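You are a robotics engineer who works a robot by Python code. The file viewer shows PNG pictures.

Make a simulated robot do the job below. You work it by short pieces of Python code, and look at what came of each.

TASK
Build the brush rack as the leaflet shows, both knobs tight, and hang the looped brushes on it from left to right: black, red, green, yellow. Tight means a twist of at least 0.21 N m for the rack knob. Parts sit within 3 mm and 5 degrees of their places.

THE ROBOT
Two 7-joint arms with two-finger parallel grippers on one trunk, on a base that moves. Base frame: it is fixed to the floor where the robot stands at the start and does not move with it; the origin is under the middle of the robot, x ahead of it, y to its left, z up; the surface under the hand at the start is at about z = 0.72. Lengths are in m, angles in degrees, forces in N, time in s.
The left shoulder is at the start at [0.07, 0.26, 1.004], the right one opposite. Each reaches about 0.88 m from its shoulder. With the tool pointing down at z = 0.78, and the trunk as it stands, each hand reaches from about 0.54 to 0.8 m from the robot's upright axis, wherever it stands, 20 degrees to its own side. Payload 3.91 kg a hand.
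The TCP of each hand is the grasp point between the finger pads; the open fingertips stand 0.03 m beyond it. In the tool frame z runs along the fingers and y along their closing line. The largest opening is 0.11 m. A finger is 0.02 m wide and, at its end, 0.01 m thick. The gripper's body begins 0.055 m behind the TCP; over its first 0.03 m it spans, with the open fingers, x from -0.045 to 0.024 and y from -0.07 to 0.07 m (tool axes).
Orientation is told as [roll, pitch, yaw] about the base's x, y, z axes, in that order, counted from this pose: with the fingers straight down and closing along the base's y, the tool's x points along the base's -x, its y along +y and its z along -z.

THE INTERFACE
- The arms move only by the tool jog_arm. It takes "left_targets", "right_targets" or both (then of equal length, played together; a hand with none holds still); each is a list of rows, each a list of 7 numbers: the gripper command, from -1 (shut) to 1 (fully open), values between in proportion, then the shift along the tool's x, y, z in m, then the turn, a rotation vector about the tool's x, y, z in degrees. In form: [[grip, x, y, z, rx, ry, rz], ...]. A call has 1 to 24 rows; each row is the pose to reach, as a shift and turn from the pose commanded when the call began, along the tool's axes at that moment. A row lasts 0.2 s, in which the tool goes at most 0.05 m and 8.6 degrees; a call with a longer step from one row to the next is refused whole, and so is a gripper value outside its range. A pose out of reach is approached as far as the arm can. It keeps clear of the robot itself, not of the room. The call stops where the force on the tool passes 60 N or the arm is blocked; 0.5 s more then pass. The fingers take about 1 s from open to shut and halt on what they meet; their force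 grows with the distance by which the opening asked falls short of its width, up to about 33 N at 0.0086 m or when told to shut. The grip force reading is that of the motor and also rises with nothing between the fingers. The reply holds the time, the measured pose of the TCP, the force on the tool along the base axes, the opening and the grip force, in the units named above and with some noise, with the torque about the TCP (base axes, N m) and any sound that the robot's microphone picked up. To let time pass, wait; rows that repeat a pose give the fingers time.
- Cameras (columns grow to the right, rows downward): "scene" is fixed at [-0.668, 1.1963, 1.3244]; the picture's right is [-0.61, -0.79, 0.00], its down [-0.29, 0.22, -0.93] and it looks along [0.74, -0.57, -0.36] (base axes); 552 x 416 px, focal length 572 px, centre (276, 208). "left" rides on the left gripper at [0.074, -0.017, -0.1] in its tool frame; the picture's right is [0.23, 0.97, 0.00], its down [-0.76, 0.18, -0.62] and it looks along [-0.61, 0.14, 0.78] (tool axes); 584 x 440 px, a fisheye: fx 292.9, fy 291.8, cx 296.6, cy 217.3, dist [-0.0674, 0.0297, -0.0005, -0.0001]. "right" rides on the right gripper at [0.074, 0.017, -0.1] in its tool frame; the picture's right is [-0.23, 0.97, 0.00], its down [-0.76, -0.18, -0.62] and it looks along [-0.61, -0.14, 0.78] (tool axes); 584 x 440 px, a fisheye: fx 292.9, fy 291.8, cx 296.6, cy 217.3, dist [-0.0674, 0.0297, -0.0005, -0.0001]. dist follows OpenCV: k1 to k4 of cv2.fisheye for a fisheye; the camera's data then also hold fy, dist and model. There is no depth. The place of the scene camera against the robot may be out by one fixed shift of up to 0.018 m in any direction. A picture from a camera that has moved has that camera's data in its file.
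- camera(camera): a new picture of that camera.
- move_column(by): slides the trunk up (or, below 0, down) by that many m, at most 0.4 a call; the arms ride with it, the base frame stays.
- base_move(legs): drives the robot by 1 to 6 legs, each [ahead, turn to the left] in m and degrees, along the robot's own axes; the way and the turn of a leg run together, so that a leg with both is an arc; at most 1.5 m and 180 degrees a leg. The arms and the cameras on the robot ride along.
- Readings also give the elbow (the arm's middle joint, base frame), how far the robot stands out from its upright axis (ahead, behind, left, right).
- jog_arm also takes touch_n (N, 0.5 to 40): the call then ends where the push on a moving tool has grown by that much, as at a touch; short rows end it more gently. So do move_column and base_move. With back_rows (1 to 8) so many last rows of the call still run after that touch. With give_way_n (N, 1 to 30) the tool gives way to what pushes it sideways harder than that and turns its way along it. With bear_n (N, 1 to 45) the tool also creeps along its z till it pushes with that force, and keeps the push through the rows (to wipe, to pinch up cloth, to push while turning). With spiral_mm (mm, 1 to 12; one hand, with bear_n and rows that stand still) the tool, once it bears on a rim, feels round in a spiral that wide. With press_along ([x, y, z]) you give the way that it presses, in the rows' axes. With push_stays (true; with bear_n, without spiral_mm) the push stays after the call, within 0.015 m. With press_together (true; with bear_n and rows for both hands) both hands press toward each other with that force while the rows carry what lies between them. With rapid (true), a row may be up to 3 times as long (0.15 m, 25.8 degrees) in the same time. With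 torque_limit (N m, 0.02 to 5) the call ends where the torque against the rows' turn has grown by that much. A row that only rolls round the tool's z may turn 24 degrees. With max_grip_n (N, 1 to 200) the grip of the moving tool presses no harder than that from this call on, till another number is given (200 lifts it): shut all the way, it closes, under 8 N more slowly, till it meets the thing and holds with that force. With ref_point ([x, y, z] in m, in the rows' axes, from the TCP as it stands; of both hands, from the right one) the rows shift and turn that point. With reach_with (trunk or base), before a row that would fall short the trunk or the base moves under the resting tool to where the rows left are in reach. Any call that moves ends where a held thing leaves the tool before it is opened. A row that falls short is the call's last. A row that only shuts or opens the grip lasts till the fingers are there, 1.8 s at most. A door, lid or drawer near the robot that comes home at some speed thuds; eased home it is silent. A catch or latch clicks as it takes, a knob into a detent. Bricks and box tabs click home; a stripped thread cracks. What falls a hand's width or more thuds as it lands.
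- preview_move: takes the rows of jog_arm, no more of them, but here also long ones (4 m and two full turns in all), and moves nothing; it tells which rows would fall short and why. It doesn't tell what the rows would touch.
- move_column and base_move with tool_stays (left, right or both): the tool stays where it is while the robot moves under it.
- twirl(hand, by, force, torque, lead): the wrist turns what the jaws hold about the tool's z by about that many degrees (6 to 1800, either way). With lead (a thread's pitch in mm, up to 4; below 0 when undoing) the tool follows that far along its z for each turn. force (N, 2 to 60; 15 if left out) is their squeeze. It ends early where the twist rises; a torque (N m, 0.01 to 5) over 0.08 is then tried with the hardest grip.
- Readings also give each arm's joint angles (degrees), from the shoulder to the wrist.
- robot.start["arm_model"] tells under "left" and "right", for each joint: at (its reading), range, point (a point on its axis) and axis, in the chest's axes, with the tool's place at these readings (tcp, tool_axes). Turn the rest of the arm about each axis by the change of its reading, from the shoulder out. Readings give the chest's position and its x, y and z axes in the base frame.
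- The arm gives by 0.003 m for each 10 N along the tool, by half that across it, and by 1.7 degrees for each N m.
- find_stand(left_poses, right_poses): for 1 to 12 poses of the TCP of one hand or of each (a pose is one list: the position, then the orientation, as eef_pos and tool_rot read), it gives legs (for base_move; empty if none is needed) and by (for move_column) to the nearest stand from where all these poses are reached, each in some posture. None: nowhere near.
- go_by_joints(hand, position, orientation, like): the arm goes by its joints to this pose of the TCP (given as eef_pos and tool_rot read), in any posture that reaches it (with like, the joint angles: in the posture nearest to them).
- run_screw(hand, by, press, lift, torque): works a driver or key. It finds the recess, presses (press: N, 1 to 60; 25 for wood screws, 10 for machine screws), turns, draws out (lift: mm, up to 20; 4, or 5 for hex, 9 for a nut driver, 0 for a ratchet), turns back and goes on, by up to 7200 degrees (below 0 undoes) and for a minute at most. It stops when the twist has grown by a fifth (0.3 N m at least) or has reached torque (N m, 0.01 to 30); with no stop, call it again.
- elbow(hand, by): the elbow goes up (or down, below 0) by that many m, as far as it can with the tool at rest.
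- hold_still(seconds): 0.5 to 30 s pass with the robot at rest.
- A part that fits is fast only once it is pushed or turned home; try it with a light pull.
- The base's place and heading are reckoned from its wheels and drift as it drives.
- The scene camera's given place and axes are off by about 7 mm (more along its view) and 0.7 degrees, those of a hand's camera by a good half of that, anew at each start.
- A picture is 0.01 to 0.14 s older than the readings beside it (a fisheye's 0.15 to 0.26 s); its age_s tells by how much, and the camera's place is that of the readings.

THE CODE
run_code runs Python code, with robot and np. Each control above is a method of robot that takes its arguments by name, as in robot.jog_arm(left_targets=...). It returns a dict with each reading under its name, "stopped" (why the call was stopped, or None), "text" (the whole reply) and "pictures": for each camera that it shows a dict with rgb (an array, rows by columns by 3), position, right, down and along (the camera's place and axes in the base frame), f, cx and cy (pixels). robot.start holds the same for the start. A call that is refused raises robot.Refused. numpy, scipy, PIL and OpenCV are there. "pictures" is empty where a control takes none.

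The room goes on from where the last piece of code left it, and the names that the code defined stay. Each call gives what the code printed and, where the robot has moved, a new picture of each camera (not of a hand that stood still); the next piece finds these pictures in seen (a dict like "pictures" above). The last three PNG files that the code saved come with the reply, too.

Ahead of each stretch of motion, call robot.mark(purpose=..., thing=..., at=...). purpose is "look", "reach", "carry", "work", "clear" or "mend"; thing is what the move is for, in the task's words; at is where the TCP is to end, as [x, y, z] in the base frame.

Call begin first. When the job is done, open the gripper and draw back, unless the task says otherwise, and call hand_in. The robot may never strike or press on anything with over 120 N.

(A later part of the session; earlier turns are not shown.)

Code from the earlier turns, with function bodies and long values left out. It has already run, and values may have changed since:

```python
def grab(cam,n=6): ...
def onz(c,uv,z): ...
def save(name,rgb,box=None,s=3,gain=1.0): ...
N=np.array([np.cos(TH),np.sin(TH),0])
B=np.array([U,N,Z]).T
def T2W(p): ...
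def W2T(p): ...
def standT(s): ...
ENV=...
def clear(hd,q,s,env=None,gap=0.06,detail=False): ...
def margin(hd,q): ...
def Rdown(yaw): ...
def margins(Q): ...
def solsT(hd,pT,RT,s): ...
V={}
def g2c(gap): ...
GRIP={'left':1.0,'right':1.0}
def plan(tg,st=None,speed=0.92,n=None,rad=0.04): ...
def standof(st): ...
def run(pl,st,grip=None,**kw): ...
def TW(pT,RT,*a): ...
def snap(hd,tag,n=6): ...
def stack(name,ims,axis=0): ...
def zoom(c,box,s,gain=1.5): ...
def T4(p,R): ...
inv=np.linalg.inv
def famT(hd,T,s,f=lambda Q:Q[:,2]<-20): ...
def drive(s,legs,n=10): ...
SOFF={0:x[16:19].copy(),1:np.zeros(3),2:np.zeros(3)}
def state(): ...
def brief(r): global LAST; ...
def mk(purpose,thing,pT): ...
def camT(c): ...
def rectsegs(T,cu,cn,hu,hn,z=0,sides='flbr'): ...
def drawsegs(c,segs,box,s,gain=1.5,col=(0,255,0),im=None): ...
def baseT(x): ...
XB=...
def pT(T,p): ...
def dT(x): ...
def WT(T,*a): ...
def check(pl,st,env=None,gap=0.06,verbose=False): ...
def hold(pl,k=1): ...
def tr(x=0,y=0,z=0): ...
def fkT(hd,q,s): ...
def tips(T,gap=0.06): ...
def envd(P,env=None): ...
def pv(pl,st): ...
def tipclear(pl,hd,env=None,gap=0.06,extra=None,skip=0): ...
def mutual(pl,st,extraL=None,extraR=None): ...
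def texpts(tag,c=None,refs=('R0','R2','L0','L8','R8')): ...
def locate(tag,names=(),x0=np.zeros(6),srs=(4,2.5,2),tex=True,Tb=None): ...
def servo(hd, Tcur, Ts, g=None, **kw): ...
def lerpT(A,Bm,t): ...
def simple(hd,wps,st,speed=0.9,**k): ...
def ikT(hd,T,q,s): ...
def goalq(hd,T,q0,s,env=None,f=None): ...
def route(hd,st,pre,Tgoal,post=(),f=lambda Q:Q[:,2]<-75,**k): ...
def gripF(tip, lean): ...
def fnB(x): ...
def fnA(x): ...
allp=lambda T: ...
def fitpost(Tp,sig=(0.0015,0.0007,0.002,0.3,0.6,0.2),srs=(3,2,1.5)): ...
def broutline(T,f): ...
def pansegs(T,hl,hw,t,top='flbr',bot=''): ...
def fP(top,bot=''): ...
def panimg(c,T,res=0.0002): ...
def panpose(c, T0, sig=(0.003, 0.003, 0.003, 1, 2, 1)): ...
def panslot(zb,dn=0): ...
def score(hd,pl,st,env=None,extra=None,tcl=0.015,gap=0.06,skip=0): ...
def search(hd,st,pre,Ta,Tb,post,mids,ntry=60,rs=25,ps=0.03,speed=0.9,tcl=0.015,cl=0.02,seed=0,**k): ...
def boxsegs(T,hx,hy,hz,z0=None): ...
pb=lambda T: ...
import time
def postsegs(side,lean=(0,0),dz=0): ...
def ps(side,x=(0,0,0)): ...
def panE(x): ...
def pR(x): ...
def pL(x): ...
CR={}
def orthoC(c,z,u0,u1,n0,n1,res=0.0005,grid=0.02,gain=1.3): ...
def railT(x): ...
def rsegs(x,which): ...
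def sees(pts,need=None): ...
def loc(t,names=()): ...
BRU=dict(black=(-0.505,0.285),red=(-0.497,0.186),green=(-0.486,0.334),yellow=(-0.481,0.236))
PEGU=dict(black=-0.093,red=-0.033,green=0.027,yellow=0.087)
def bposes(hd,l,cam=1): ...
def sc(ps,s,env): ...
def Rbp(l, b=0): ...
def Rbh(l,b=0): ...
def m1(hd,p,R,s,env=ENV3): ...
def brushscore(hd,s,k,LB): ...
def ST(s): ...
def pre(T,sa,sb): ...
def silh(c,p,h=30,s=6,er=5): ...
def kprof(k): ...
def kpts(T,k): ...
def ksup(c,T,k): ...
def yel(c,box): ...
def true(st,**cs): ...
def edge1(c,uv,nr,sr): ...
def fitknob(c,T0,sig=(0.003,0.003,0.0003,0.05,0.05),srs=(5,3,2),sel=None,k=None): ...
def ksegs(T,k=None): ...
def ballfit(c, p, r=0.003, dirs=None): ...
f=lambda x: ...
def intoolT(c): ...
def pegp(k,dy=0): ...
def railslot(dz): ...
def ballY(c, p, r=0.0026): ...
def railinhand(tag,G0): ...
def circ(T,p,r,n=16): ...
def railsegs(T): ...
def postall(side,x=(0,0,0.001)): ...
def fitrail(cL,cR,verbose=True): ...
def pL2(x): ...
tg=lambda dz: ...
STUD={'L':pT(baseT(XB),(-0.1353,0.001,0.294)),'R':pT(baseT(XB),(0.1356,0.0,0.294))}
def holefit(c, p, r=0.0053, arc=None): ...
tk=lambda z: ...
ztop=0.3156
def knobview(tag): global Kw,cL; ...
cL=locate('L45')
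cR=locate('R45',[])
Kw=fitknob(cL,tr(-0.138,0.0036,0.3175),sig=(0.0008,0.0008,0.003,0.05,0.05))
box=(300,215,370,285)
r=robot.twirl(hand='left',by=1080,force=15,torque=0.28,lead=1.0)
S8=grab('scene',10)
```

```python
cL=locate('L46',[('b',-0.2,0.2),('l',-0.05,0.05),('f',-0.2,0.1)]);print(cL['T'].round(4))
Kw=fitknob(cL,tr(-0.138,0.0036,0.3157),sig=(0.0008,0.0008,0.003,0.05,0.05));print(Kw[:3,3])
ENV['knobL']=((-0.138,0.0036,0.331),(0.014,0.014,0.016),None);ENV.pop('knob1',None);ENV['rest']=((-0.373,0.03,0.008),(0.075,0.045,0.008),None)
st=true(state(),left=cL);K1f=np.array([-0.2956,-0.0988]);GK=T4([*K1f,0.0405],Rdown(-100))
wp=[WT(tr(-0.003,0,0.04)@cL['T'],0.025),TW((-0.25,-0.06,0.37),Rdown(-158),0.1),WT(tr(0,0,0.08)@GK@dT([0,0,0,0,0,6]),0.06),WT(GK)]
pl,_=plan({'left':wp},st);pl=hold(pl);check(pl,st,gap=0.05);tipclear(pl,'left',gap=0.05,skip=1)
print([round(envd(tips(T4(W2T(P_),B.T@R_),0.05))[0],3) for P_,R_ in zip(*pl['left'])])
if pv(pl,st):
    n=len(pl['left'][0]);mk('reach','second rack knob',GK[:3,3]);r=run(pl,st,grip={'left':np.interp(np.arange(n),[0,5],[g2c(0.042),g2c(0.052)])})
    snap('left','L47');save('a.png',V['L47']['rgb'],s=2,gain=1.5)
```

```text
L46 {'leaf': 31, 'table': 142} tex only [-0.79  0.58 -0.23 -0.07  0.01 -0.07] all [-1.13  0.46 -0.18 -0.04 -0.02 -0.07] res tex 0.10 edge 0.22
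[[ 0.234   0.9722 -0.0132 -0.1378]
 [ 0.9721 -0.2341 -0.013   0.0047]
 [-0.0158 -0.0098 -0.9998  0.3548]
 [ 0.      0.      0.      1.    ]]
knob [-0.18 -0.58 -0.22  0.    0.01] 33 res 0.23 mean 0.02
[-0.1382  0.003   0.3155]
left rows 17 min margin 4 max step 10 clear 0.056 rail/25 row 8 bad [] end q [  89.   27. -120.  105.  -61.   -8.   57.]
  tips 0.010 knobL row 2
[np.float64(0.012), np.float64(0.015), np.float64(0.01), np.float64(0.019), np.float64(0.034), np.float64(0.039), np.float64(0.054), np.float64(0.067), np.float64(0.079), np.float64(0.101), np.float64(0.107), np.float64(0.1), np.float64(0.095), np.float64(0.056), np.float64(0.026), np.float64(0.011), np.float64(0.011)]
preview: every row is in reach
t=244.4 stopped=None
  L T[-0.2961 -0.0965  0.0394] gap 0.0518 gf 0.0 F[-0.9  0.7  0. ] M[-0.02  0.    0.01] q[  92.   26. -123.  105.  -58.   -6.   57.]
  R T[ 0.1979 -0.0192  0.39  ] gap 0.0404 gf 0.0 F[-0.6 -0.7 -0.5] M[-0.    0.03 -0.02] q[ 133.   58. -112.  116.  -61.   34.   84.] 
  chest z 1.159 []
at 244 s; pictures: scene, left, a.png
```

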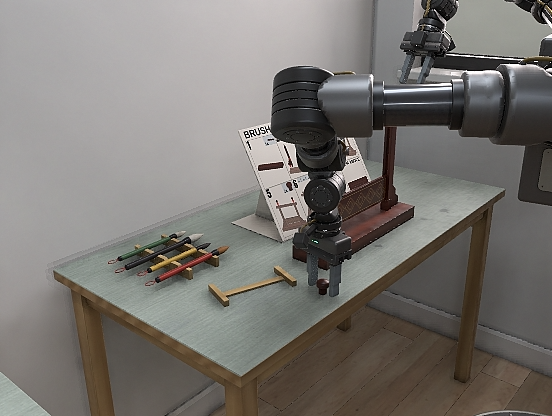

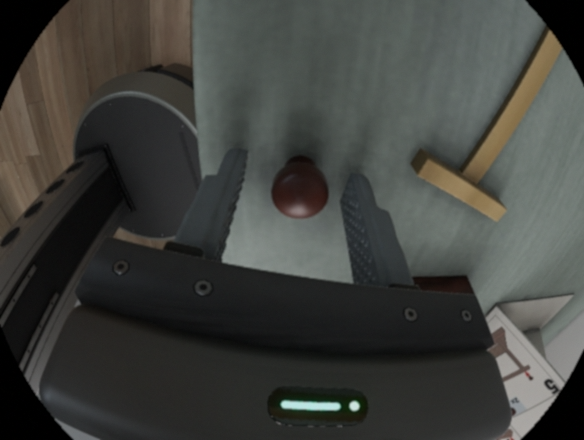

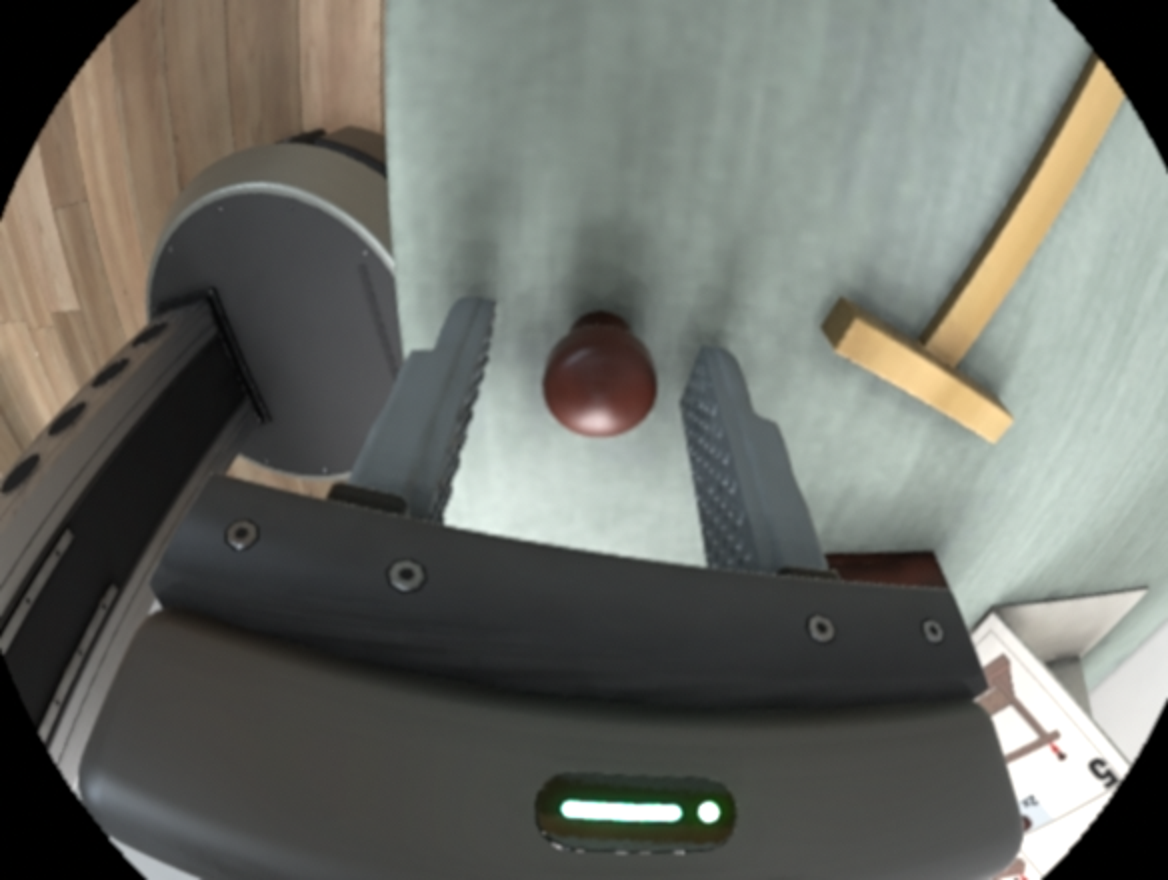

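```python
cL=locate('L47');print(cL['T'].round(4))
Tk=fitknob(cL,tr(*K1f,0),sig=(0.003,0.003,0.0006,0.05,0.05));print(Tk[:3,3],'in tool',(pT(inv(cL['T']),pT(Tk,(0,0,0.023)))*1e3).round(1))
ct=intoolT(camT('L47'));Tk2=fitknob(ct,inv(cL['T'])@Tk,sig=(0.003,0.003,0.003,0.05,0.05));print((pT(Tk2,(0,0,0.023))*1e3).round(1))
ct=intoolT(camT('L37'));Tk2=fitknob(ct,inv(cL['T'])@Tk,sig=(0.003,0.003,0.003,0.05,0.05));print('L37',(pT(Tk2,(0,0,0.023))*1e3).round(1))
stack('a.png',[drawsegs(cL,ksegs(Tk),(260,140,345,225),8,2)])
```

```text
L47 {'table': 48} tex only [ 2.98  3.42  0.7   0.09 -0.02 -0.02] all [ 2.98  3.42  0.7   0.09 -0.02 -0.02] res tex 0.06 edge -1.00
[[-0.985   0.1726 -0.003  -0.2978]
 [ 0.1726  0.985  -0.005  -0.1004]
 [ 0.0021 -0.0055 -1.      0.0386]
 [ 0.      0.      0.      1.    ]]
knob [-0.31  0.11 -0.53  0.    0.01] 39 res 0.18 mean 0.02
[-0.2959 -0.0987 -0.0005] in tool [-1.6  2.1 16.1]
knob [ 0.18  0.06 -0.33  0.    0.01] 41 res 0.25 mean 0.00
[-1.8  2.2 16.4]
knob [-2.3   0.92 -2.69  0.    0.01] 39 res 0.11 mean 0.02
L37 [ 0.8  2.6 18.8]
at 244 s; pictures: a.png
```

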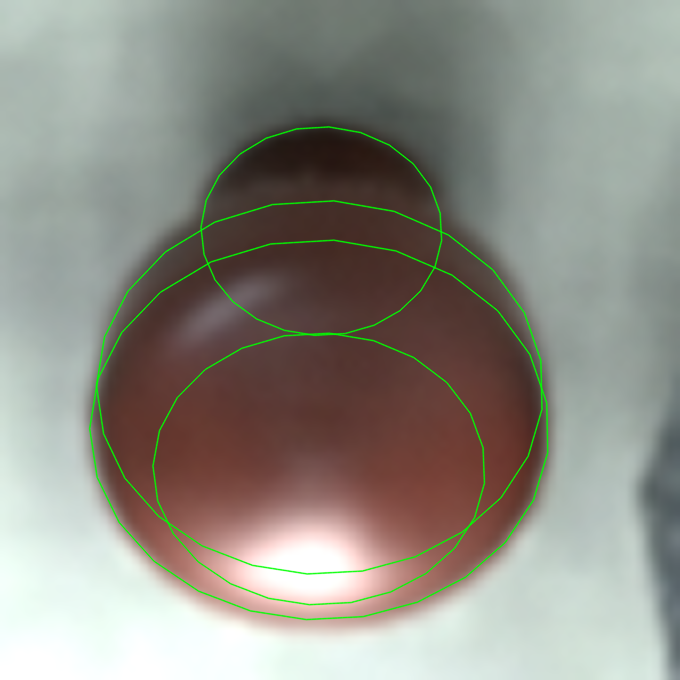

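```python
mk('reach','second rack knob',GK[:3,3]);vL=[-0.0011,0.0021,-0.001,0,0,0]
r=robot.jog_arm(left_targets=[[g2c(0.04),*vL],[-1,*vL]]);GRIP['left']=-1.;brief(r)
snap('left','L48');cL=locate('L48');print(cL['T'][:3,3])
Tk=fitknob(cL,tr(*K1f,0),sig=(0.003,0.003,0.0003,0.05,0.05));KT=inv(cL['T'])@Tk;print('in tool',(KT[:3,3]*1e3).round(1))
stack('a.png',[drawsegs(cL,ksegs(Tk),(250,135,345,225),8,2)])
```

```text
t=245.4 stopped=None
  L T[-0.2937 -0.0944  0.0392] gap 0.0264 gf 33.2 F[ 0.1 -0.8  1.1] M[-0.02 -0.02 -0.02] q[  92.   26. -123.  104.  -58.   -6.   57.]
  R T[ 0.1978 -0.0192  0.39  ] gap 0.0404 gf 0.1 F[ 0.2  0.5 -0.2] M[-0.05  0.02  0.02] q[ 133.   58. -112.  116.  -61.   34.   84.] 
  chest z 1.159 []
L48 {'table': 52} tex only [ 2.43  3.3   0.85  0.02  0.02 -0.  ] all [ 2.43  3.3   0.85  0.02  0.02 -0.  ] res tex 0.06 edge -1.00
[-0.2962 -0.0977  0.04  ]
knob [-0.74  1.13  0.03 -0.    0.  ] 32 res 0.25 mean 0.01
in tool [ 0.1  0.2 40. ]
at 245 s; pictures: scene, left, a.png
```

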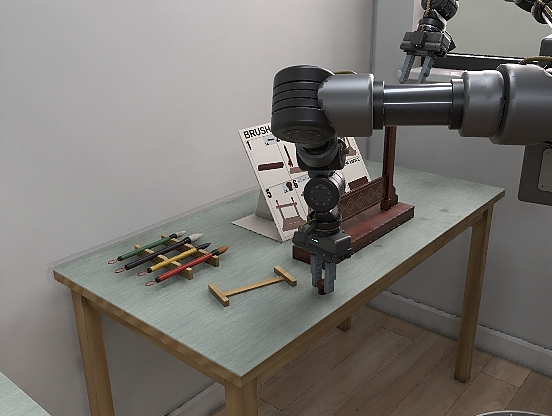

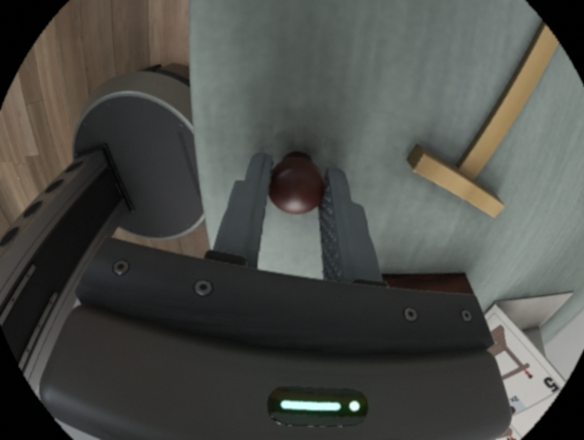

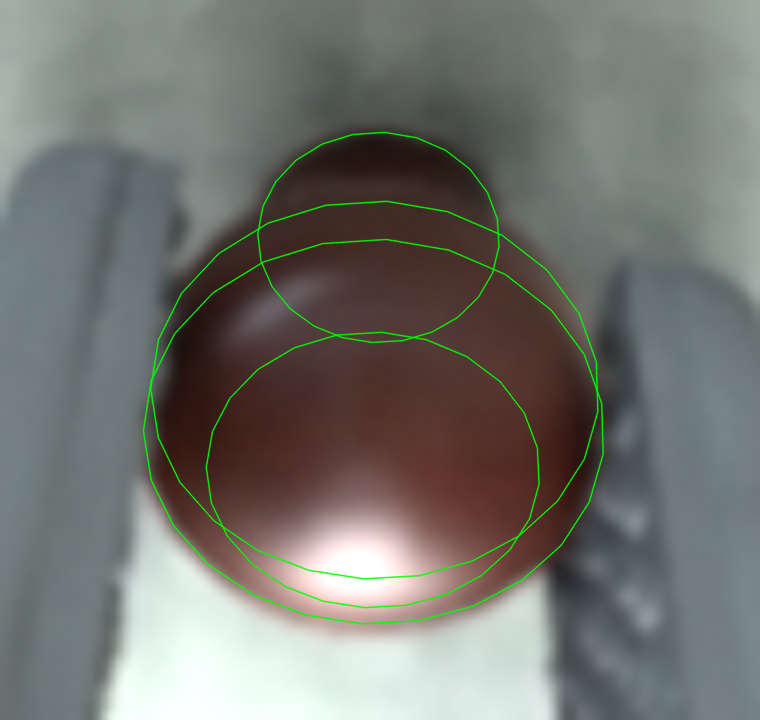

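```python
ENV['knobR']=((0.1325,0.0,0.331),(0.014,0.014,0.016),None)
ENVb={k:v for k,v in ENV.items() if k not in('brushes',)}
def goodQ(hd,T,s,mm=8,env=None,n=10,cl=0.006):
    Q=solsT(hd,T[:3,3],T[:3,:3],s)
    if not len(Q):return Q
    Q=Q[margins(Q)>=mm]
    if len(Q)>n:Q=Q[np.linspace(0,len(Q)-1,n).astype(int)]
    return np.array([q for q in Q if clear(hd,q,s,env or ENVb,0.03)[0]>cl])
def Tpick(k,l,b):R=Rbp(l,b);return T4(np.r_[BRU[k],0.022]-0.018*R[:,2],R)
def Thang(k,l,b):R=Rbh(l,b);return T4(np.r_[PEGU[k],-0.026,0.268]-0.018*R[:,2],R)
s=(-0.05,-0.40,-25,1.32)
for k in('black','yellow'):
  for l,b in((0,0),(0,30),(20,0),(20,30)):
    print(k,l,b);
    for nm,T in(('  p',Tpick(k,l,b)),('  h',Thang(k,l,b))):
        Q=goodQ('left',T,s,3,n=7)
        for q in Q:print(nm,q.round(0),round(margin('left',q)))
```

```text
black 0 0
  p [  42.   33.   51.   15.   34.  -61. -152.] 13
  p [  33.   30.   44.   30.   16.  -73. -132.] 28
  p [  29.   33.   41.   31.   -8.  -74. -108.] 29
  p [ 31.  39.  32.  23. -29. -67. -86.] 21
  p [  58.   48. -137.   27.  -22.   39.   42.] 10
  p [  34.   30.   45.   29.   17.  -72. -133.] 27
  p [  54.   46. -127.   19.  -32.   40.   30.] 17
  h [-38.  -5. -39. 126.  50.  17. 158.] 14
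  h [-26.   5. -57. 125.  74.  15. 160.] 10
black 0 30
black 20 0
  p [  33.   17.   74.   54.   28.  -63. -168.] 4
  p [  18.   22.   58.   56.  -19.  -66. -108.] 45
  p [  9.  43.  18.  48. -48. -38. -46.] 36
  p [ 37.  65. -82.  55. -25.  -1.  16.] 53
  p [ 54.  24. 112.  48.  48. -34. 138.] 34
  p [  9.  45.  12.  48. -48. -35. -42.] 36
  p [ 43.  19.  89.  50.  43. -53. 165.] 7
  h [-46.   1. -23. 132.  21.   8. 166.] 6
  h [-36.  16. -44. 132.  48.   7. 166.] 6
black 20 30
yellow 0 0
  p [  31.   21.   50.   46.   52.  -76. -168.] 4
  p [ 18.  24.  49.  56. -20. -85. -98.] 30
  p [ 23.  48.  -2.  36. -67. -41. -28.] 17
  p [  67.   57. -137.   55.  -24.   20.   42.] 10
  p [  25.   21.   46.   52.   37.  -82. -151.] 21
  p [ 38.  58. -64.  43. -58.  -2.   3.] 26
  p [ 42.  22.  69.  38.  65. -55. 167.] 5
  h [-14. -19. -59.  97.  77.  18. 160.] 4
  h [-13. -19. -60.  97.  78.  18. 160.] 4
yellow 0 30
yellow 20 0
  p [  28.    8.   73.   71.   29.  -71. -168.] 4
  p [  13.   13.   63.   72.  -22.  -72. -108.] 36
  p [ -1.  34.  32.  66. -52. -49. -46.] 32
  p [ 22.  69. -65.  71. -26. -12.  16.] 58
  p [ 53.  16. 110.  66.  52. -44. 132.] 32
  p [ -2.  38.  26.  66. -52. -45. -40.] 32
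  h [-18.  -6. -57. 112.  56.   7. 156.] 16
  h [-13.  -3. -64. 112.  65.   4. 158.] 14
  h [-21.  -8. -53. 113.  51.   7. 155.] 15
  h [ -8.  -1. -70. 111.  73.   2. 159.] 11
yellow 20 30
  p [  31.   25.   90.   44.   13.  -88. -168.] 4
  p [  24.   30.   92.   35.  -39.  -83. -120.] 32
  p [ 18.  60. -49.  37. -36.  36. -10.] 35
  p [  33.   64. -105.   43.   16.   39.   38.] 41
  p [ 39.  40. 104.  18.  55. -65. 148.] 16
  p [ 20.  44.  70.   8. -55. -55. -99.] 6
  p [ 35.  30.  91.  35.  40. -82. 167.] 5
at 245 s; pictures: none, as the robot has not moved
```

```python
def bm(T,s,f,hd='left'):
    Q=solsT(hd,T[:3,3],T[:3,:3],s)
    if not len(Q):return -1,None
    Q=Q[f(Q)]
    if not len(Q):return -1,None
    m=margins(Q);o=np.argsort(-m)
    for i in o[np.unique(np.linspace(0,len(o)-1,3).astype(int))]:
        if clear(hd,Q[i],s,ENVb,0.03)[0]>0.008:return m[i],Q[i]
    return -1,None
fP=lambda Q:(Q[:,2]<-20)&(np.abs(Q[:,6])<100)&(Q[:,3]>25);fA=lambda Q:Q[:,6]>100;fB=lambda Q:(Q[:,5]<-40)&(Q[:,6]<60)
LB=[(l,b) for l in(0,15,28) for b in(0,20,40)]
def bsc(s,k,fH):
    b_=(-1,None)
    for l,b in LB:
        a=bm(Thang(k,l,b),s,fH)[0]
        if a<=b_[0]:continue
        a=min(a,bm(Tpick(k,l,b),s,fP)[0])
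        if a>b_[0]:b_=(a,(l,b))
    return b_
t0=time.time();RES={'A':[],'B':[]}
for u in(-0.45,-0.35,-0.25,-0.15,-0.05):
  for n in(-0.56,-0.5,-0.44,-0.38):
    for h in(-50,-35,-20,-5):
      for z in(1.08,1.16,1.24,1.32):
        for nm,fH in(('A',fA),('B',fB)):
            o=[]
            for k in('green','black','yellow'):
                o.append(bsc((u,n,h,z),k,fH))
                if o[-1][0]<4:break
            else:RES[nm].append((min(a[0] for a in o),u,n,h,z,[(round(a[0]),a[1]) for a in o]))
print(time.time()-t0)
for nm in RES:
    print(nm)
    for r_ in sorted(RES[nm],reverse=True)[:14]:print(round(r_[0]),r_[1:],round(bm(T4([0.1325,0,0.38],Rdown(-90)),r_[1:5],lambda Q:Q[:,2]<-20)[0]))
```

```text
59.711119651794434
A
15 (-0.05, -0.38, -20, 1.32, [(17, (15, 0)), (15, (0, 0)), (16, (28, 0))]) 16
14 (-0.15, -0.38, -35, 1.32, [(17, (28, 0)), (14, (15, 0)), (14, (28, 0))]) 19
13 (-0.05, -0.38, -5, 1.32, [(16, (28, 0)), (13, (15, 0)), (16, (28, 0))]) 1
13 (-0.15, -0.5, -20, 1.24, [(17, (28, 0)), (15, (15, 0)), (13, (28, 0))]) -1
13 (-0.15, -0.44, -35, 1.32, [(14, (28, 20)), (14, (15, 0)), (13, (28, 0))]) 22
12 (-0.15, -0.5, -35, 1.32, [(12, (28, 0)), (12, (15, 0)), (14, (28, 20))]) 24
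11 (-0.15, -0.44, -50, 1.32, [(14, (28, 0)), (11, (0, 0)), (14, (28, 0))]) 23
11 (-0.25, -0.5, -35, 1.24, [(15, (28, 0)), (14, (28, 0)), (11, (28, 0))]) 2
10 (-0.15, -0.38, -20, 1.32, [(16, (28, 0)), (18, (15, 0)), (10, (28, 0))]) 2
10 (-0.25, -0.5, -50, 1.32, [(12, (28, 0)), (14, (15, 0)), (10, (28, 20))]) 20
10 (-0.15, -0.38, -50, 1.32, [(16, (28, 0)), (10, (15, 0)), (15, (28, 0))]) 23
10 (-0.15, -0.44, -20, 1.32, [(14, (28, 0)), (16, (15, 0)), (10, (28, 0))]) 3
10 (-0.25, -0.44, -50, 1.32, [(13, (28, 0)), (14, (15, 0)), (10, (28, 0))]) 22
10 (-0.25, -0.56, -35, 1.24, [(14, (28, 0)), (18, (15, 0)), (10, (28, 0))]) -1
B
13 (-0.35, -0.56, -35, 1.24, [(22, (28, 20)), (13, (28, 20)), (22, (28, 20))]) -1
13 (-0.35, -0.5, -35, 1.32, [(19, (28, 20)), (13, (28, 40)), (16, (28, 20))]) -1
10 (-0.45, -0.5, -50, 1.32, [(20, (28, 20)), (10, (28, 40)), (20, (28, 20))]) -1
10 (-0.25, -0.56, -20, 1.08, [(16, (28, 0)), (10, (28, 20)), (17, (28, 0))]) -1
10 (-0.45, -0.56, -50, 1.24, [(21, (28, 20)), (10, (28, 20)), (28, (28, 20))]) -1
9 (-0.25, -0.5, -20, 1.24, [(16, (28, 20)), (9, (28, 20)), (15, (28, 20))]) -1
9 (-0.45, -0.56, -50, 1.32, [(9, (28, 0)), (15, (28, 20)), (24, (28, 20))]) -1
8 (-0.35, -0.56, -35, 1.16, [(17, (28, 20)), (8, (28, 20)), (23, (28, 20))]) -1
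8 (-0.25, -0.44, -20, 1.32, [(12, (28, 20)), (10, (28, 40)), (8, (28, 20))]) -1
7 (-0.45, -0.56, -35, 1.08, [(17, (28, 0)), (10, (28, 0)), (7, (28, 0))]) -1
6 (-0.45, -0.56, -35, 1.16, [(17, (28, 20)), (15, (28, 20)), (6, (28, 20))]) -1
6 (-0.35, -0.56, -50, 1.32, [(6, (28, 0)), (7, (28, 20)), (22, (28, 20))]) -1
5 (-0.35, -0.5, -50, 1.32, [(8, (28, 20)), (5, (28, 40)), (14, (28, 20))]) 4
5 (-0.25, -0.5, -20, 1.16, [(11, (28, 20)), (5, (28, 20)), (15, (28, 20))]) -1
at 245 s; pictures: none, as the robot has not moved
```

```python
def Tpre(k,l,b,d=0.045):return tr(0,-d,0)@Thang(k,l,b)
LB=[(l,b) for l in(-10,0,10,20,28) for b in(-10,0,12)]
def bsc2(s,k):
    b_=(-1,None)
    for l,b in LB:
        a=bm(Tpre(k,l,b),s,fA)[0]
        if a<=b_[0]:continue
        a=min(a,bm(Thang(k,l,b),s,fA)[0])
        if a<=b_[0]:continue
        a=min(a,bm(Tpick(k,l,b),s,fP)[0])
        if a>b_[0]:b_=(a,(l,b))
    return b_
t0=time.time();R2_=[]
for u in(-0.16,-0.12,-0.08,-0.04):
  for n in(-0.5,-0.46,-0.42,-0.38):
    for h in(-35,-28,-20):
      for z in(1.24,1.28,1.32,1.36):
        s=(u,n,h,z);pr=bm(T4([0.1325,0,0.38],Rdown(-90)),s,lambda Q:Q[:,2]<-20)[0]
        if pr<9:continue
        o=[]
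        for k in('green','black','yellow','red'):
            o.append(bsc2(s,k))
            if o[-1][0]<9:break
        else:R2_.append((min([a[0] for a in o]+[pr]),*s,round(pr),[(round(a[0]),a[1]) for a in o]))
print(time.time()-t0)
for r_ in sorted(R2_,reverse=True)[:25]:print(round(r_[0]),r_[1:])
```

```text
78.60361409187317
16 (-0.12, -0.42, -28, 1.24, 18, [(20, (28, -10)), (16, (0, -10)), (17, (28, -10)), (18, (10, -10))])
16 (-0.12, -0.46, -35, 1.28, 25, [(17, (28, 0)), (16, (0, -10)), (18, (28, 0)), (16, (10, -10))])
15 (-0.12, -0.42, -28, 1.28, 17, [(18, (28, 0)), (16, (10, -10)), (15, (28, 0)), (16, (20, 0))])
14 (-0.12, -0.38, -28, 1.28, 16, [(20, (28, 0)), (14, (20, -10)), (15, (28, -10)), (16, (28, -10))])
14 (-0.12, -0.46, -28, 1.24, 18, [(19, (20, -10)), (14, (0, -10)), (16, (28, -10)), (16, (20, -10))])
14 (-0.08, -0.42, -20, 1.28, 14, [(19, (20, 0)), (14, (10, -10)), (18, (28, 0)), (17, (10, -10))])
14 (-0.08, -0.42, -28, 1.28, 22, [(17, (20, 0)), (14, (10, -10)), (20, (28, 0)), (16, (10, -10))])
14 (-0.08, -0.46, -20, 1.28, 15, [(16, (28, 0)), (14, (10, -10)), (16, (28, 0)), (19, (10, 0))])
14 (-0.08, -0.46, -35, 1.28, 24, [(15, (10, -10)), (14, (0, -10)), (18, (28, 0)), (15, (0, -10))])
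14 (-0.12, -0.42, -28, 1.36, 17, [(16, (28, 12)), (16, (10, 12)), (14, (28, 12)), (16, (20, 12))])
14 (-0.12, -0.46, -28, 1.28, 18, [(18, (28, 0)), (14, (10, -10)), (16, (28, 0)), (16, (10, -10))])
14 (-0.16, -0.5, -35, 1.28, 22, [(16, (28, 0)), (14, (10, -10)), (15, (28, 0)), (18, (20, 0))])
14 (-0.12, -0.46, -28, 1.32, 18, [(19, (28, 12)), (14, (10, 0)), (14, (28, 12)), (15, (10, 0))])
14 (-0.08, -0.42, -20, 1.32, 14, [(18, (28, 12)), (14, (10, 0)), (16, (28, 12)), (17, (10, 12))])
14 (-0.12, -0.38, -28, 1.32, 15, [(16, (28, 12)), (14, (20, 0)), (14, (28, 0)), (14, (28, 0))])
13 (-0.16, -0.46, -35, 1.28, 21, [(18, (28, 0)), (16, (10, -10)), (13, (28, 0)), (18, (20, 0))])
13 (-0.16, -0.5, -35, 1.24, 21, [(16, (28, -10)), (13, (0, -10)), (14, (28, -10)), (18, (20, -10))])
13 (-0.12, -0.42, -35, 1.32, 25, [(17, (28, 12)), (13, (10, 0)), (15, (28, 0)), (15, (20, 0))])
13 (-0.04, -0.42, -28, 1.28, 27, [(17, (10, 0)), (13, (0, -10)), (18, (28, 0)), (16, (0, -10))])
13 (-0.12, -0.42, -28, 1.32, 17, [(17, (28, 12)), (13, (10, 0)), (14, (28, 0)), (16, (10, 0))])
13 (-0.12, -0.38, -28, 1.36, 15, [(18, (28, 12)), (14, (20, 12)), (13, (28, 12)), (16, (28, 12))])
13 (-0.16, -0.42, -35, 1.28, 20, [(16, (28, -10)), (16, (10, -10)), (13, (28, -10)), (16, (20, -10))])
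13 (-0.12, -0.42, -35, 1.36, 24, [(16, (28, 12)), (13, (10, 12)), (15, (28, 12)), (16, (20, 12))])
13 (-0.12, -0.46, -35, 1.32, 25, [(17, (28, 12)), (13, (10, 0)), (15, (28, 12)), (15, (10, 0))])
12 (-0.16, -0.42, -35, 1.32, 20, [(15, (28, 0)), (14, (20, 0)), (12, (28, 0)), (16, (20, 0))])
at 245 s; pictures: none, as the robot has not moved
```

```python
s1=standof(state());LEG=[(0.075,26),(0.04,-62)];e=drive(s1,LEG)[-1];S3=(*e[:3],1.285);print(np.round(S3,3))
BLEN=dict(black=0.222,red=0.203,green=0.197,yellow=0.186)  # grip point to tip
def brushpts(k,l,b):
    Gi=inv(Tpick(k,l,b));return [pT(Gi,(BRU[k][0]+d,BRU[k][1],0.022)) for d in np.linspace(-0.05,BLEN[k],12)]
def fakest(s,q,T):
    t,Rs=standT(s);return {'left':dict(p=T2W(T[:3,3]),R=B@T[:3,:3],q=q),'chest':np.r_[T2W([s[0],s[1],0])[:2],s[3]],'xyh':np.array([0,0,s[2]+np.degrees(np.arctan2(N[1],N[0]))])}
ENVc={k:v for k,v in ENV.items() if k!='brushes'}
SEL={}
for k in('black','red','green','yellow'):
    a,(l,b)=bsc2(S3,k);SEL[k]=(l,b);Tp=Tpick(k,l,b);qp=bm(Tp,S3,fP)[1];Th=Tpre(k,l,b);qh=bm(Th,S3,fA)[1];print(k,round(a),l,b,qp.round(0),qh.round(0))
    stf=fakest(S3,qp,Tp);Tl=tr(0,-0.01,0.07)@Tp;ql=bm(Tl,S3,fP)[1]
    wp=[WT(Tl,0.04)]+[WT(fkT('left',ql+(qh-ql)*t,S3),0.15) for t in(0.25,0.5,0.75)]+[WT(Th)]
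    pl,_=plan({'left':wp},stf);check(pl,stf,gap=0.012,env=ENVc);tipclear(pl,'left',env=ENVc,gap=0.012,extra=brushpts(k,l,b),skip=1)
    if k=='black':print(np.array([W2T(p) for p in pl['left'][0]]).round(2))
```

```text
[ -0.04   -0.423 -26.415   1.285]
black 8 10 -10 [  57.   60. -103.   46.  -41.    2.   22.] [-44.   3. -38. 130.  41.  25. 162.]
left rows 37 min margin 10 max step 9 clear -0.039 postL/9 row 14 bad [] end q [-38.   9. -47. 130.  53.  25. 162.]
  tips -0.030 table row 9
[[-0.5   0.28  0.06]
 [-0.5   0.27  0.09]
 [-0.46  0.25  0.09]
 [-0.42  0.24  0.08]
 [-0.38  0.22  0.06]
 [-0.35  0.2   0.05]
 [-0.31  0.18  0.03]
 [-0.27  0.16  0.02]
 [-0.23  0.14  0.01]
 [-0.19  0.12 -0.  ]
 [-0.15  0.09 -0.  ]
 [-0.12  0.07 -0.  ]
 [-0.09  0.04  0.  ]
 [-0.06  0.01  0.01]
 [-0.03 -0.01  0.02]
 [-0.   -0.04  0.03]
 [ 0.02 -0.06  0.04]
 [ 0.04 -0.08  0.06]
 [ 0.05 -0.1   0.07]
 [ 0.07 -0.11  0.09]
 [ 0.07 -0.12  0.1 ]
 [ 0.08 -0.12  0.12]
 [ 0.08 -0.12  0.14]
 [ 0.08 -0.13  0.15]
 [ 0.09 -0.13  0.17]
 [ 0.09 -0.13  0.19]
 [ 0.08 -0.13  0.2 ]
 [ 0.07 -0.13  0.21]
 [ 0.06 -0.13  0.22]
 [ 0.04 -0.12  0.23]
 [ 0.02 -0.12  0.24]
 [-0.   -0.11  0.24]
 [-0.03 -0.11  0.25]
 [-0.05 -0.1   0.25]
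 [-0.07 -0.09  0.26]
 [-0.09 -0.09  0.26]
 [-0.1  -0.09  0.26]]
red 14 10 -10 [ 48.  75. -96.  78. -38. -15.  30.] [-39.  -4. -41. 125.  39.  25. 156.]
left rows 36 min margin 14 max step 7 clear -0.030 postL/9 row 12 bad [] end q [-31.   3. -53. 124.  57.  24. 158.]
  tips -0.016 base row 10
green 16 10 -10 [  62.   47. -131.   26.  -32.   24.   36.] [-28.  -6. -53. 118.  54.  25. 154.]
left rows 38 min margin 17 max step 13 clear -0.042 postL/7 row 17 bad [] end q [-29.  -6. -52. 118.  52.  25. 154.]
  tips -0.030 table row 8
yellow 19 28 0 [ 13.  75. -59.  77. -16. -14.  16.] [-16.   2. -66. 124.  60.   0. 151.]
left rows 34 min margin 19 max step 8 clear -0.017 postL/27 row 14 bad [] end q [-27.  -4. -52. 125.  42.   1. 149.]
  tips -0.020 table row 9
at 245 s; pictures: none, as the robot has not moved
```

```python
LEG=[(0.05,40),(0.075,-30),(0.0,-47)]
for LEG in([(0.06,42),(0.06,-12),(0,-67)],[(0.07,44),(0.055,-81)],[(0.075,50),(0.05,-87)]):print(np.round(drive(s1,LEG)[-1],3))
S3=(-0.065,-0.435,-27,1.285);t0=time.time();PLS={}
for k in('black','red','green','yellow'):
    a,(l,b)=bsc2(S3,k);SEL[k]=(l,b);Tp=Tpick(k,l,b);qp=bm(Tp,S3,fP)[1];Th=Tpre(k,l,b);qh=bm(Th,S3,fA)[1];print(k,round(a),l,b,qp.round(0),qh.round(0))
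    stf=fakest(S3,qp,Tp);Tl=tr(0,-0.005,0.05)@Tp
    pl=search('left',stf,[Tl],Tl,Th,[],[((-0.44,0.08,0.2),0.33),((-0.28,-0.09,0.28),0.7)],ntry=50,rs=20,ps=0.03,env=ENVc,extra=brushpts(k,l,b),gap=0.012,skip=1,tcl=0.015)
    if pl:PLS[k]=pl;check(pl,stf,gap=0.012,env=ENVc,verbose=(k=='black'))
print(time.time()-t0)
```

```text
[ -0.081  -0.437 -27.415   1.159]
[ -0.055  -0.422 -27.415   1.159]
[ -0.062  -0.426 -27.415   1.159]
black 14 0 -10 [  63.   46. -132.   26.  -41.   30.   32.] [-33.  -1. -48. 125.  60.  28. 158.]
no path
red 16 0 -10 [  60.   67. -108.   68.  -49.   -4.   32.] [-26.  -6. -54. 117.  66.  28. 156.]
no path
green 18 20 0 [  57.   58. -107.   40.  -26.   11.   26.] [-21.  -0. -61. 126.  60.   5. 150.]
no path
yellow 18 28 0 [ 19.  74. -64.  78. -17. -17.  18.] [-11.   0. -68. 121.  64.  -2. 152.]
no path
41.24933457374573
at 245 s; pictures: none, as the robot has not moved
```

```python
LB=[(l,b) for l in(32,20) for b in(10,22,35)]
def bsc3(s,k,LB=LB):
    b_=(-1,None)
    for l,b in LB:
        a=bm(Tpick(k,l,b),s,fP)[0]
        if a<=b_[0]:continue
        a=min(a,bm(Tpre(k,l,b,0.035),s,fB)[0])
        if a<=b_[0]:continue
        a=min(a,bm(Thang(k,l,b),s,fB)[0])
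        if a>b_[0]:b_=(a,(l,b))
    return b_
t0=time.time();R3_=[]
for u in(-0.45,-0.39,-0.33,-0.27,-0.21):
  for n in(-0.6,-0.56,-0.52,-0.48):
    for h in(-50,-40,-30,-20):
      for z in(1.12,1.2,1.28,1.36):
        s=(u,n,h,z);o=[]
        for k in('green','black','yellow','red'):
            o.append(bsc3(s,k))
            if o[-1][0]<7:break
        else:R3_.append((min([a[0] for a in o]),*s,[(round(a[0]),a[1]) for a in o]))
print(time.time()-t0)
for r_ in sorted(R3_,reverse=True)[:20]:print(round(r_[0]),r_[1:])
s=sorted(R3_,reverse=True)[0][1:5]
for k in BRU:
    a,(l,b)=bsc3(s,k);print(k,l,b,bm(Tpick(k,l,b),s,fP)[1].round(0),bm(Tpre(k,l,b,0.035),s,fB)[1].round(0),bm(Thang(k,l,b),s,fB)[1].round(0))
```

```text
34.72145438194275
16 (-0.45, -0.6, -40, 1.2, [(26, (32, 22)), (19, (32, 22)), (16, (32, 22)), (23, (32, 22))])
16 (-0.45, -0.52, -50, 1.36, [(26, (32, 22)), (16, (32, 35)), (20, (32, 22)), (17, (32, 22))])
15 (-0.39, -0.6, -40, 1.2, [(23, (32, 22)), (15, (32, 22)), (26, (32, 22)), (19, (32, 22))])
15 (-0.39, -0.56, -40, 1.28, [(24, (32, 22)), (15, (32, 35)), (22, (32, 22)), (19, (32, 35))])
14 (-0.33, -0.6, -30, 1.12, [(22, (32, 10)), (14, (32, 10)), (22, (32, 10)), (17, (32, 10))])
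14 (-0.45, -0.6, -40, 1.12, [(26, (32, 10)), (14, (32, 10)), (18, (32, 10)), (19, (32, 10))])
13 (-0.39, -0.6, -30, 1.12, [(22, (32, 10)), (17, (32, 10)), (13, (32, 10)), (22, (32, 10))])
13 (-0.33, -0.56, -40, 1.28, [(13, (32, 10)), (13, (32, 35)), (24, (32, 22)), (13, (32, 22))])
13 (-0.45, -0.56, -50, 1.28, [(23, (32, 22)), (13, (32, 35)), (27, (32, 22)), (16, (32, 22))])
13 (-0.33, -0.6, -40, 1.2, [(19, (32, 22)), (13, (32, 22)), (23, (32, 22)), (15, (32, 22))])
12 (-0.45, -0.56, -40, 1.2, [(23, (32, 22)), (12, (32, 22)), (14, (32, 22)), (18, (32, 22))])
12 (-0.33, -0.52, -30, 1.28, [(20, (32, 22)), (12, (32, 35)), (15, (32, 22)), (14, (32, 22))])
12 (-0.45, -0.6, -50, 1.2, [(22, (32, 22)), (12, (32, 22)), (30, (32, 22)), (16, (32, 22))])
12 (-0.33, -0.56, -30, 1.2, [(20, (32, 22)), (12, (32, 22)), (19, (32, 22)), (15, (32, 22))])
12 (-0.39, -0.48, -40, 1.36, [(20, (32, 22)), (12, (32, 35)), (13, (32, 22)), (13, (32, 22))])
12 (-0.45, -0.56, -40, 1.28, [(22, (32, 22)), (19, (32, 35)), (12, (32, 22)), (24, (32, 22))])
12 (-0.27, -0.56, -20, 1.12, [(19, (32, 10)), (12, (32, 10)), (16, (32, 10)), (15, (32, 10))])
11 (-0.39, -0.52, -50, 1.36, [(17, (32, 22)), (12, (32, 35)), (26, (32, 22)), (11, (32, 22))])
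10 (-0.45, -0.48, -50, 1.36, [(20, (32, 22)), (10, (32, 35)), (17, (32, 22)), (12, (32, 22))])
10 (-0.39, -0.56, -30, 1.2, [(19, (32, 22)), (15, (32, 22)), (10, (32, 22)), (20, (32, 22))])
black 32 22 [ 61.  58. -93.  56. -20.   1.  34.] [ 67.  19. -86. 108.   1. -96. -92.] [ 66.  22. -83. 105.   0. -91. -94.]
red 32 22 [ 41.  67. -69.  85. -23. -20.  32.] [ 67.  11. -84.  95.   1. -92. -94.] [ 72.  10. -76.  88. -53. -84. -48.]
green 32 22 [  68.   44. -119.   30.  -10.   19.   50.] [ 69.   3. -82.  80.  -3. -85. -92.] [ 70.   5. -81.  77.  -9. -80. -88.]
yellow 32 22 [ 55.  61. -84.  71. -22. -12.  34.] [ 72.  -7. -82.  62.  -7. -76. -88.] [ 73.  -6. -82.  58.  -8. -71. -88.]
at 245 s; pictures: none, as the robot has not moved
```

```python
st=true(state(),left=cL);s1=standof(st);LEG=[(0,-33)];S2=drive(s1,LEG)[-1];print(np.round(S2,3))
ENV.pop('knobR',None)
HK=T4(STUD['R']+[0,-0.003,0.04+0.044],Rdown(-90));PL_=pre(HK,s1,S2);print(PL_[:3,3]);print(famT('left',HK,S2));print(famT('left',tr(0,0,-0.055)@HK,S2))
wp=[WT(tr(0,0,0.05)@cL['T'],0.04),TW((-0.275,-0.085,0.36),Rdown(-75),0.1),WT(PL_)]
pl,_=plan({'left':wp},st);qe=check(pl,st,gap=0.028);tipclear(pl,'left',gap=0.028,extra=[(0,0,0.04)],skip=1);mutual(pl,st)
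for s_ in drive(s1,LEG,6):print('%.3f %s/%d'%clear('left',qe['left'],s_,gap=0.028),'%.3f %s'%envd(np.array([pT(fkT('left',qe['left'],s_),(0,0,0.04))])),'| R %.3f %s/%d'%clear('right',st['right']['q'],s_))
c=CR['R42']=loc('R42')
for uv in((483,98),(455,176)):print('desk foot',onz(c,uv,-0.72).round(2))
c=camT('L45');print('desk foot',onz(c,(565,79),-0.72).round(2))
c=camT('R36');print('right wall foot',[onz(camT('R35'),uv,-0.72).round(2) for uv in((441,205),(446,250))])
```

```text
[ -0.008  -0.53  -23.415   1.159]
[-0.1773 -0.0111  0.4108]
m 20 [ 137.    3. -127.   86.  -60.   49.  104.] cl 0.120 postR/28
m 22 [ 130.    5. -123.   89.  -62.   40.  106.] cl 0.066 postR/28
left rows 12 min margin 6 max step 9 clear 0.064 rail/23 row 5 bad [] end q [ 130.    5. -114.   82.  -77.   42.   96.]
  tips 0.035 knobL row 11
  hand to hand [0.418 0.414 0.411 0.411 0.409 0.405 0.396 0.379 0.355 0.323 0.303 0.294]
0.097 knobL/28 0.024 knobL | R 0.120 rwall/3
0.105 knobL/28 0.054 knobL | R 0.095 rwall/3
0.129 rail/27 0.056 rail | R 0.076 rwall/3
0.129 rail/27 0.056 rail | R 0.063 rwall/3
0.123 postR/27 0.056 rail | R 0.054 rwall/3
0.117 postR/28 0.044 postR | R 0.052 rwall/3
R42 {'leaf': 487} tex only [-2.82  3.31  0.7  -0.14 -0.02 -0.18] all [-2.82  3.31  0.7  -0.14 -0.02 -0.18] res tex 0.10 edge -1.00
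desk foot [-1.14 -1.09 -0.72]
desk foot [-2.33 -1.1  -0.72]
desk foot [-1.16 -1.09 -0.72]
right wall foot [array([ 0.78, -0.84, -0.72]), array([ 0.79, -1.15, -0.72])]
at 245 s; pictures: none, as the robot has not moved
```

```python
if pv(pl,st):
    mk('carry','second rack knob',HK[:3,3]);r=run(pl,st)
    st2=state();cl=[min(clear('left',st2['left']['q'],s_,gap=0.028)[0],clear('right',st2['right']['q'],s_)[0]) for s_ in drive(standof(st2),LEG,6)]
    if r['stopped'] is None and min(cl)>0.04 and W2T(st2['left']['p'])[2]>0.40:
        r=robot.base_move(legs=[list(l) for l in LEG]);STAND_ID=4;SOFF[4]=SOFF[3].copy();brief(r)
        snap('left','L49');snap('right','R49');print(standof(state()))
        save('a.png',V['L49']['rgb'],s=2,gain=1.4)
```

```text
preview: every row is in reach
t=248.3 stopped=None
  L T[-0.1758 -0.0092  0.4125] gap 0.0264 gf 33.4 F[-0.3  0.7  0.2] M[-0.01  0.01 -0.01] q[ 132.    5. -117.   83.  -72.   44.   98.]
  R T[ 0.1978 -0.0192  0.3899] gap 0.0404 gf 0.0 F[-0.1  0.1 -0.3] M[-0.02  0.01  0.02] q[ 133.   58. -112.  116.  -61.   34.   84.] 
  chest z 1.160 []
t=250.6 stopped=None
  L T[ 0.1264 -0.0004  0.4128] gap 0.0264 gf 32.6 F[-0.4 -0.5 -0.2] M[-0.01  0.02 -0.02] q[ 132.    4. -118.   83.  -73.   44.   98.]
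  R T[ 0.437  -0.2083  0.39  ] gap 0.0404 gf 0.1 F[ 0.4  1.  -0.4] M[-0.01  0.03  0.  ] q[ 133.   58. -112.  116.  -61.   34.   84.] 
  chest z 1.160 []
(np.float64(-0.00788944586559103), np.float64(-0.5307397935422707), np.float64(-22.814855844421334), np.float64(1.1603000000000003))
at 251 s; pictures: scene, right, left, a.png
```

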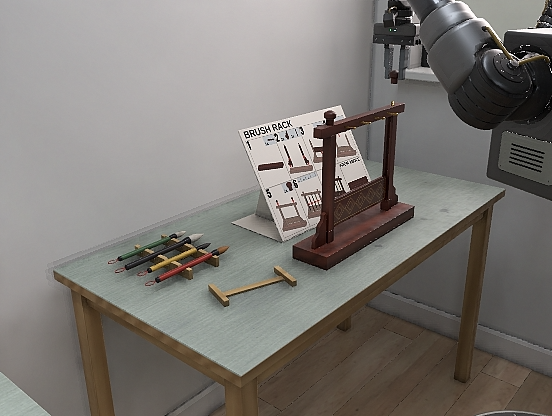

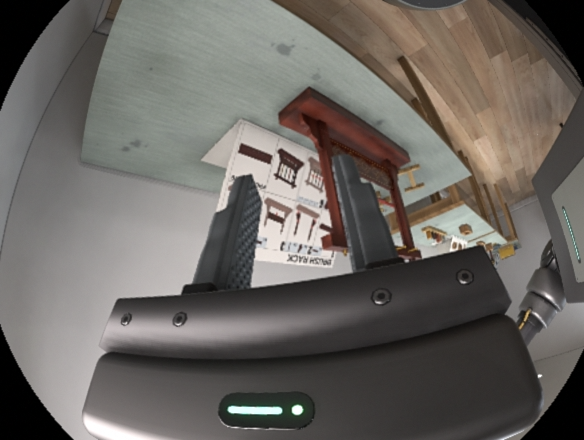

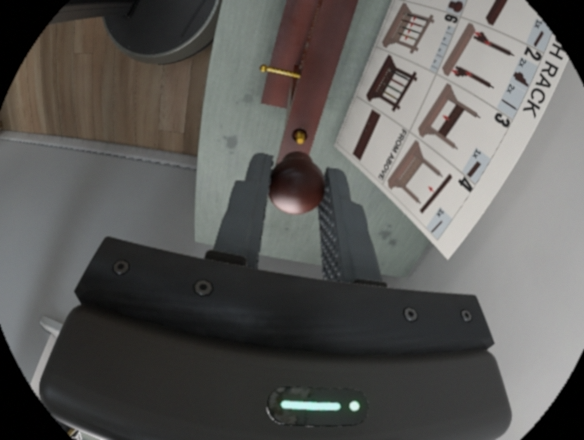

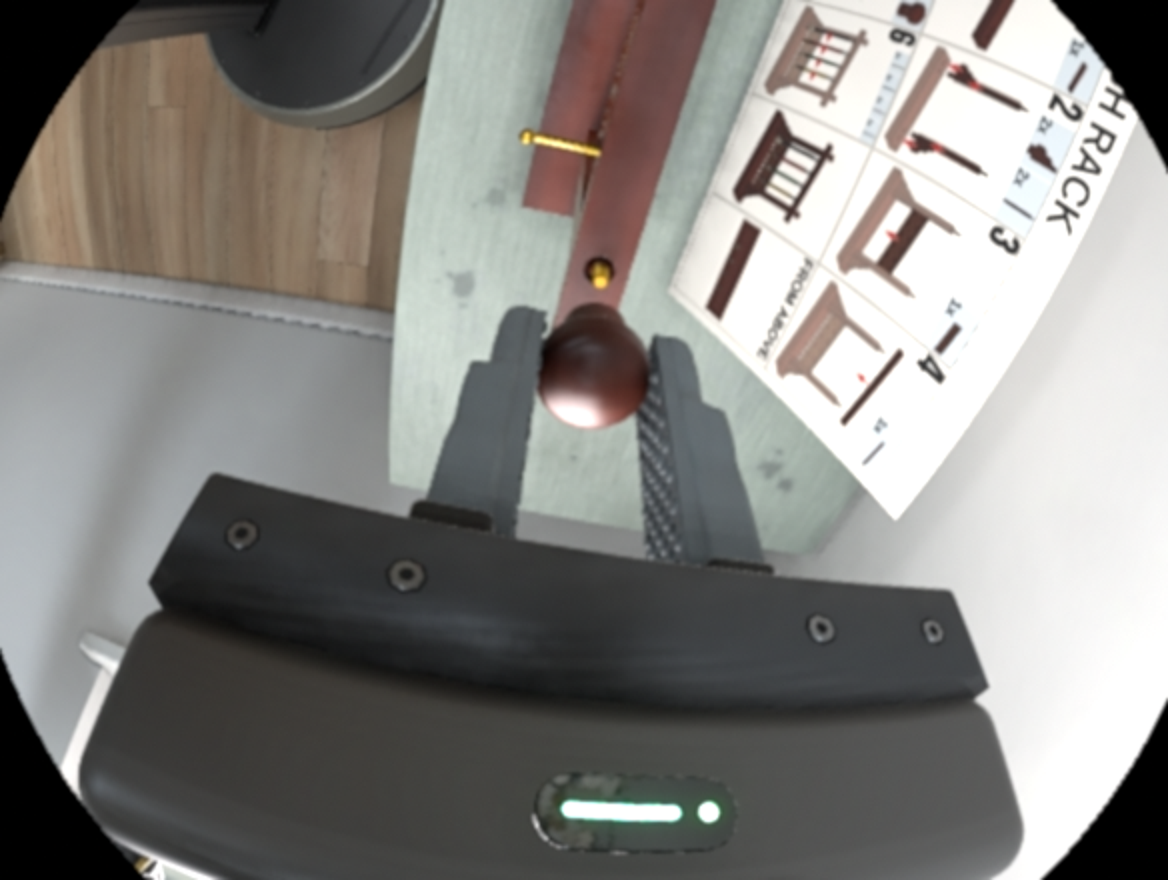

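```python
NB=[('f',0.0,0.2),('r',-0.05,-0.02)]
cL=locate('L49',NB);print(cL['T'].round(4))
ph=onz(cL,(299.4,135.8),ztop);ph,sg_=holefit(cL,ph,r=0.0056,arc=[2,3,4,5,6,7,8,9]);print('hole',ph,'model',STUD['R'])
KT=fitknob(intoolT(camT('L49')),KT,sig=(0.003,0.003,0.0001,0.05,0.05));Kw=cL['T']@KT;print('knob bottom',Kw[:3,3],Kw[:3,2])
box=(265,115,330,220);sg2=sg_+circ(np.eye(4),np.r_[ph[:2],0.3272],0.003)+ksegs(Kw)
stack('a.png',[zoom(cL,box,9,1.8),drawsegs(cL,sg2,box,9,1.8)],1)
```

```text
L49 {'leaf': 410, 'table': 23} tex only [ 0.52  3.2  -0.1  -0.09  0.13 -0.02] all [ 0.38  3.26 -0.24 -0.08  0.11 -0.03] res tex 0.07 edge 0.06
[[-0.9999 -0.0096  0.0027  0.1276]
 [-0.0096  0.9999  0.0057 -0.0038]
 [-0.0028  0.0057 -1.      0.4127]
 [ 0.      0.      0.      1.    ]]
x [-0.0004 -0.0002  0.0056] 
+- [0.0001 0.0001 0.0001] [(15, 0.09)]
hole [ 0.1333 -0.0003  0.3156] model [0.1325 0.0003 0.3268]
knob [-0.04  0.06 -0.06  0.   -0.01] 34 res 0.28 mean 0.16
knob bottom [ 0.1276 -0.0033  0.3727] [-0.0042 -0.0092  0.9999]
at 251 s; pictures: a.png
```

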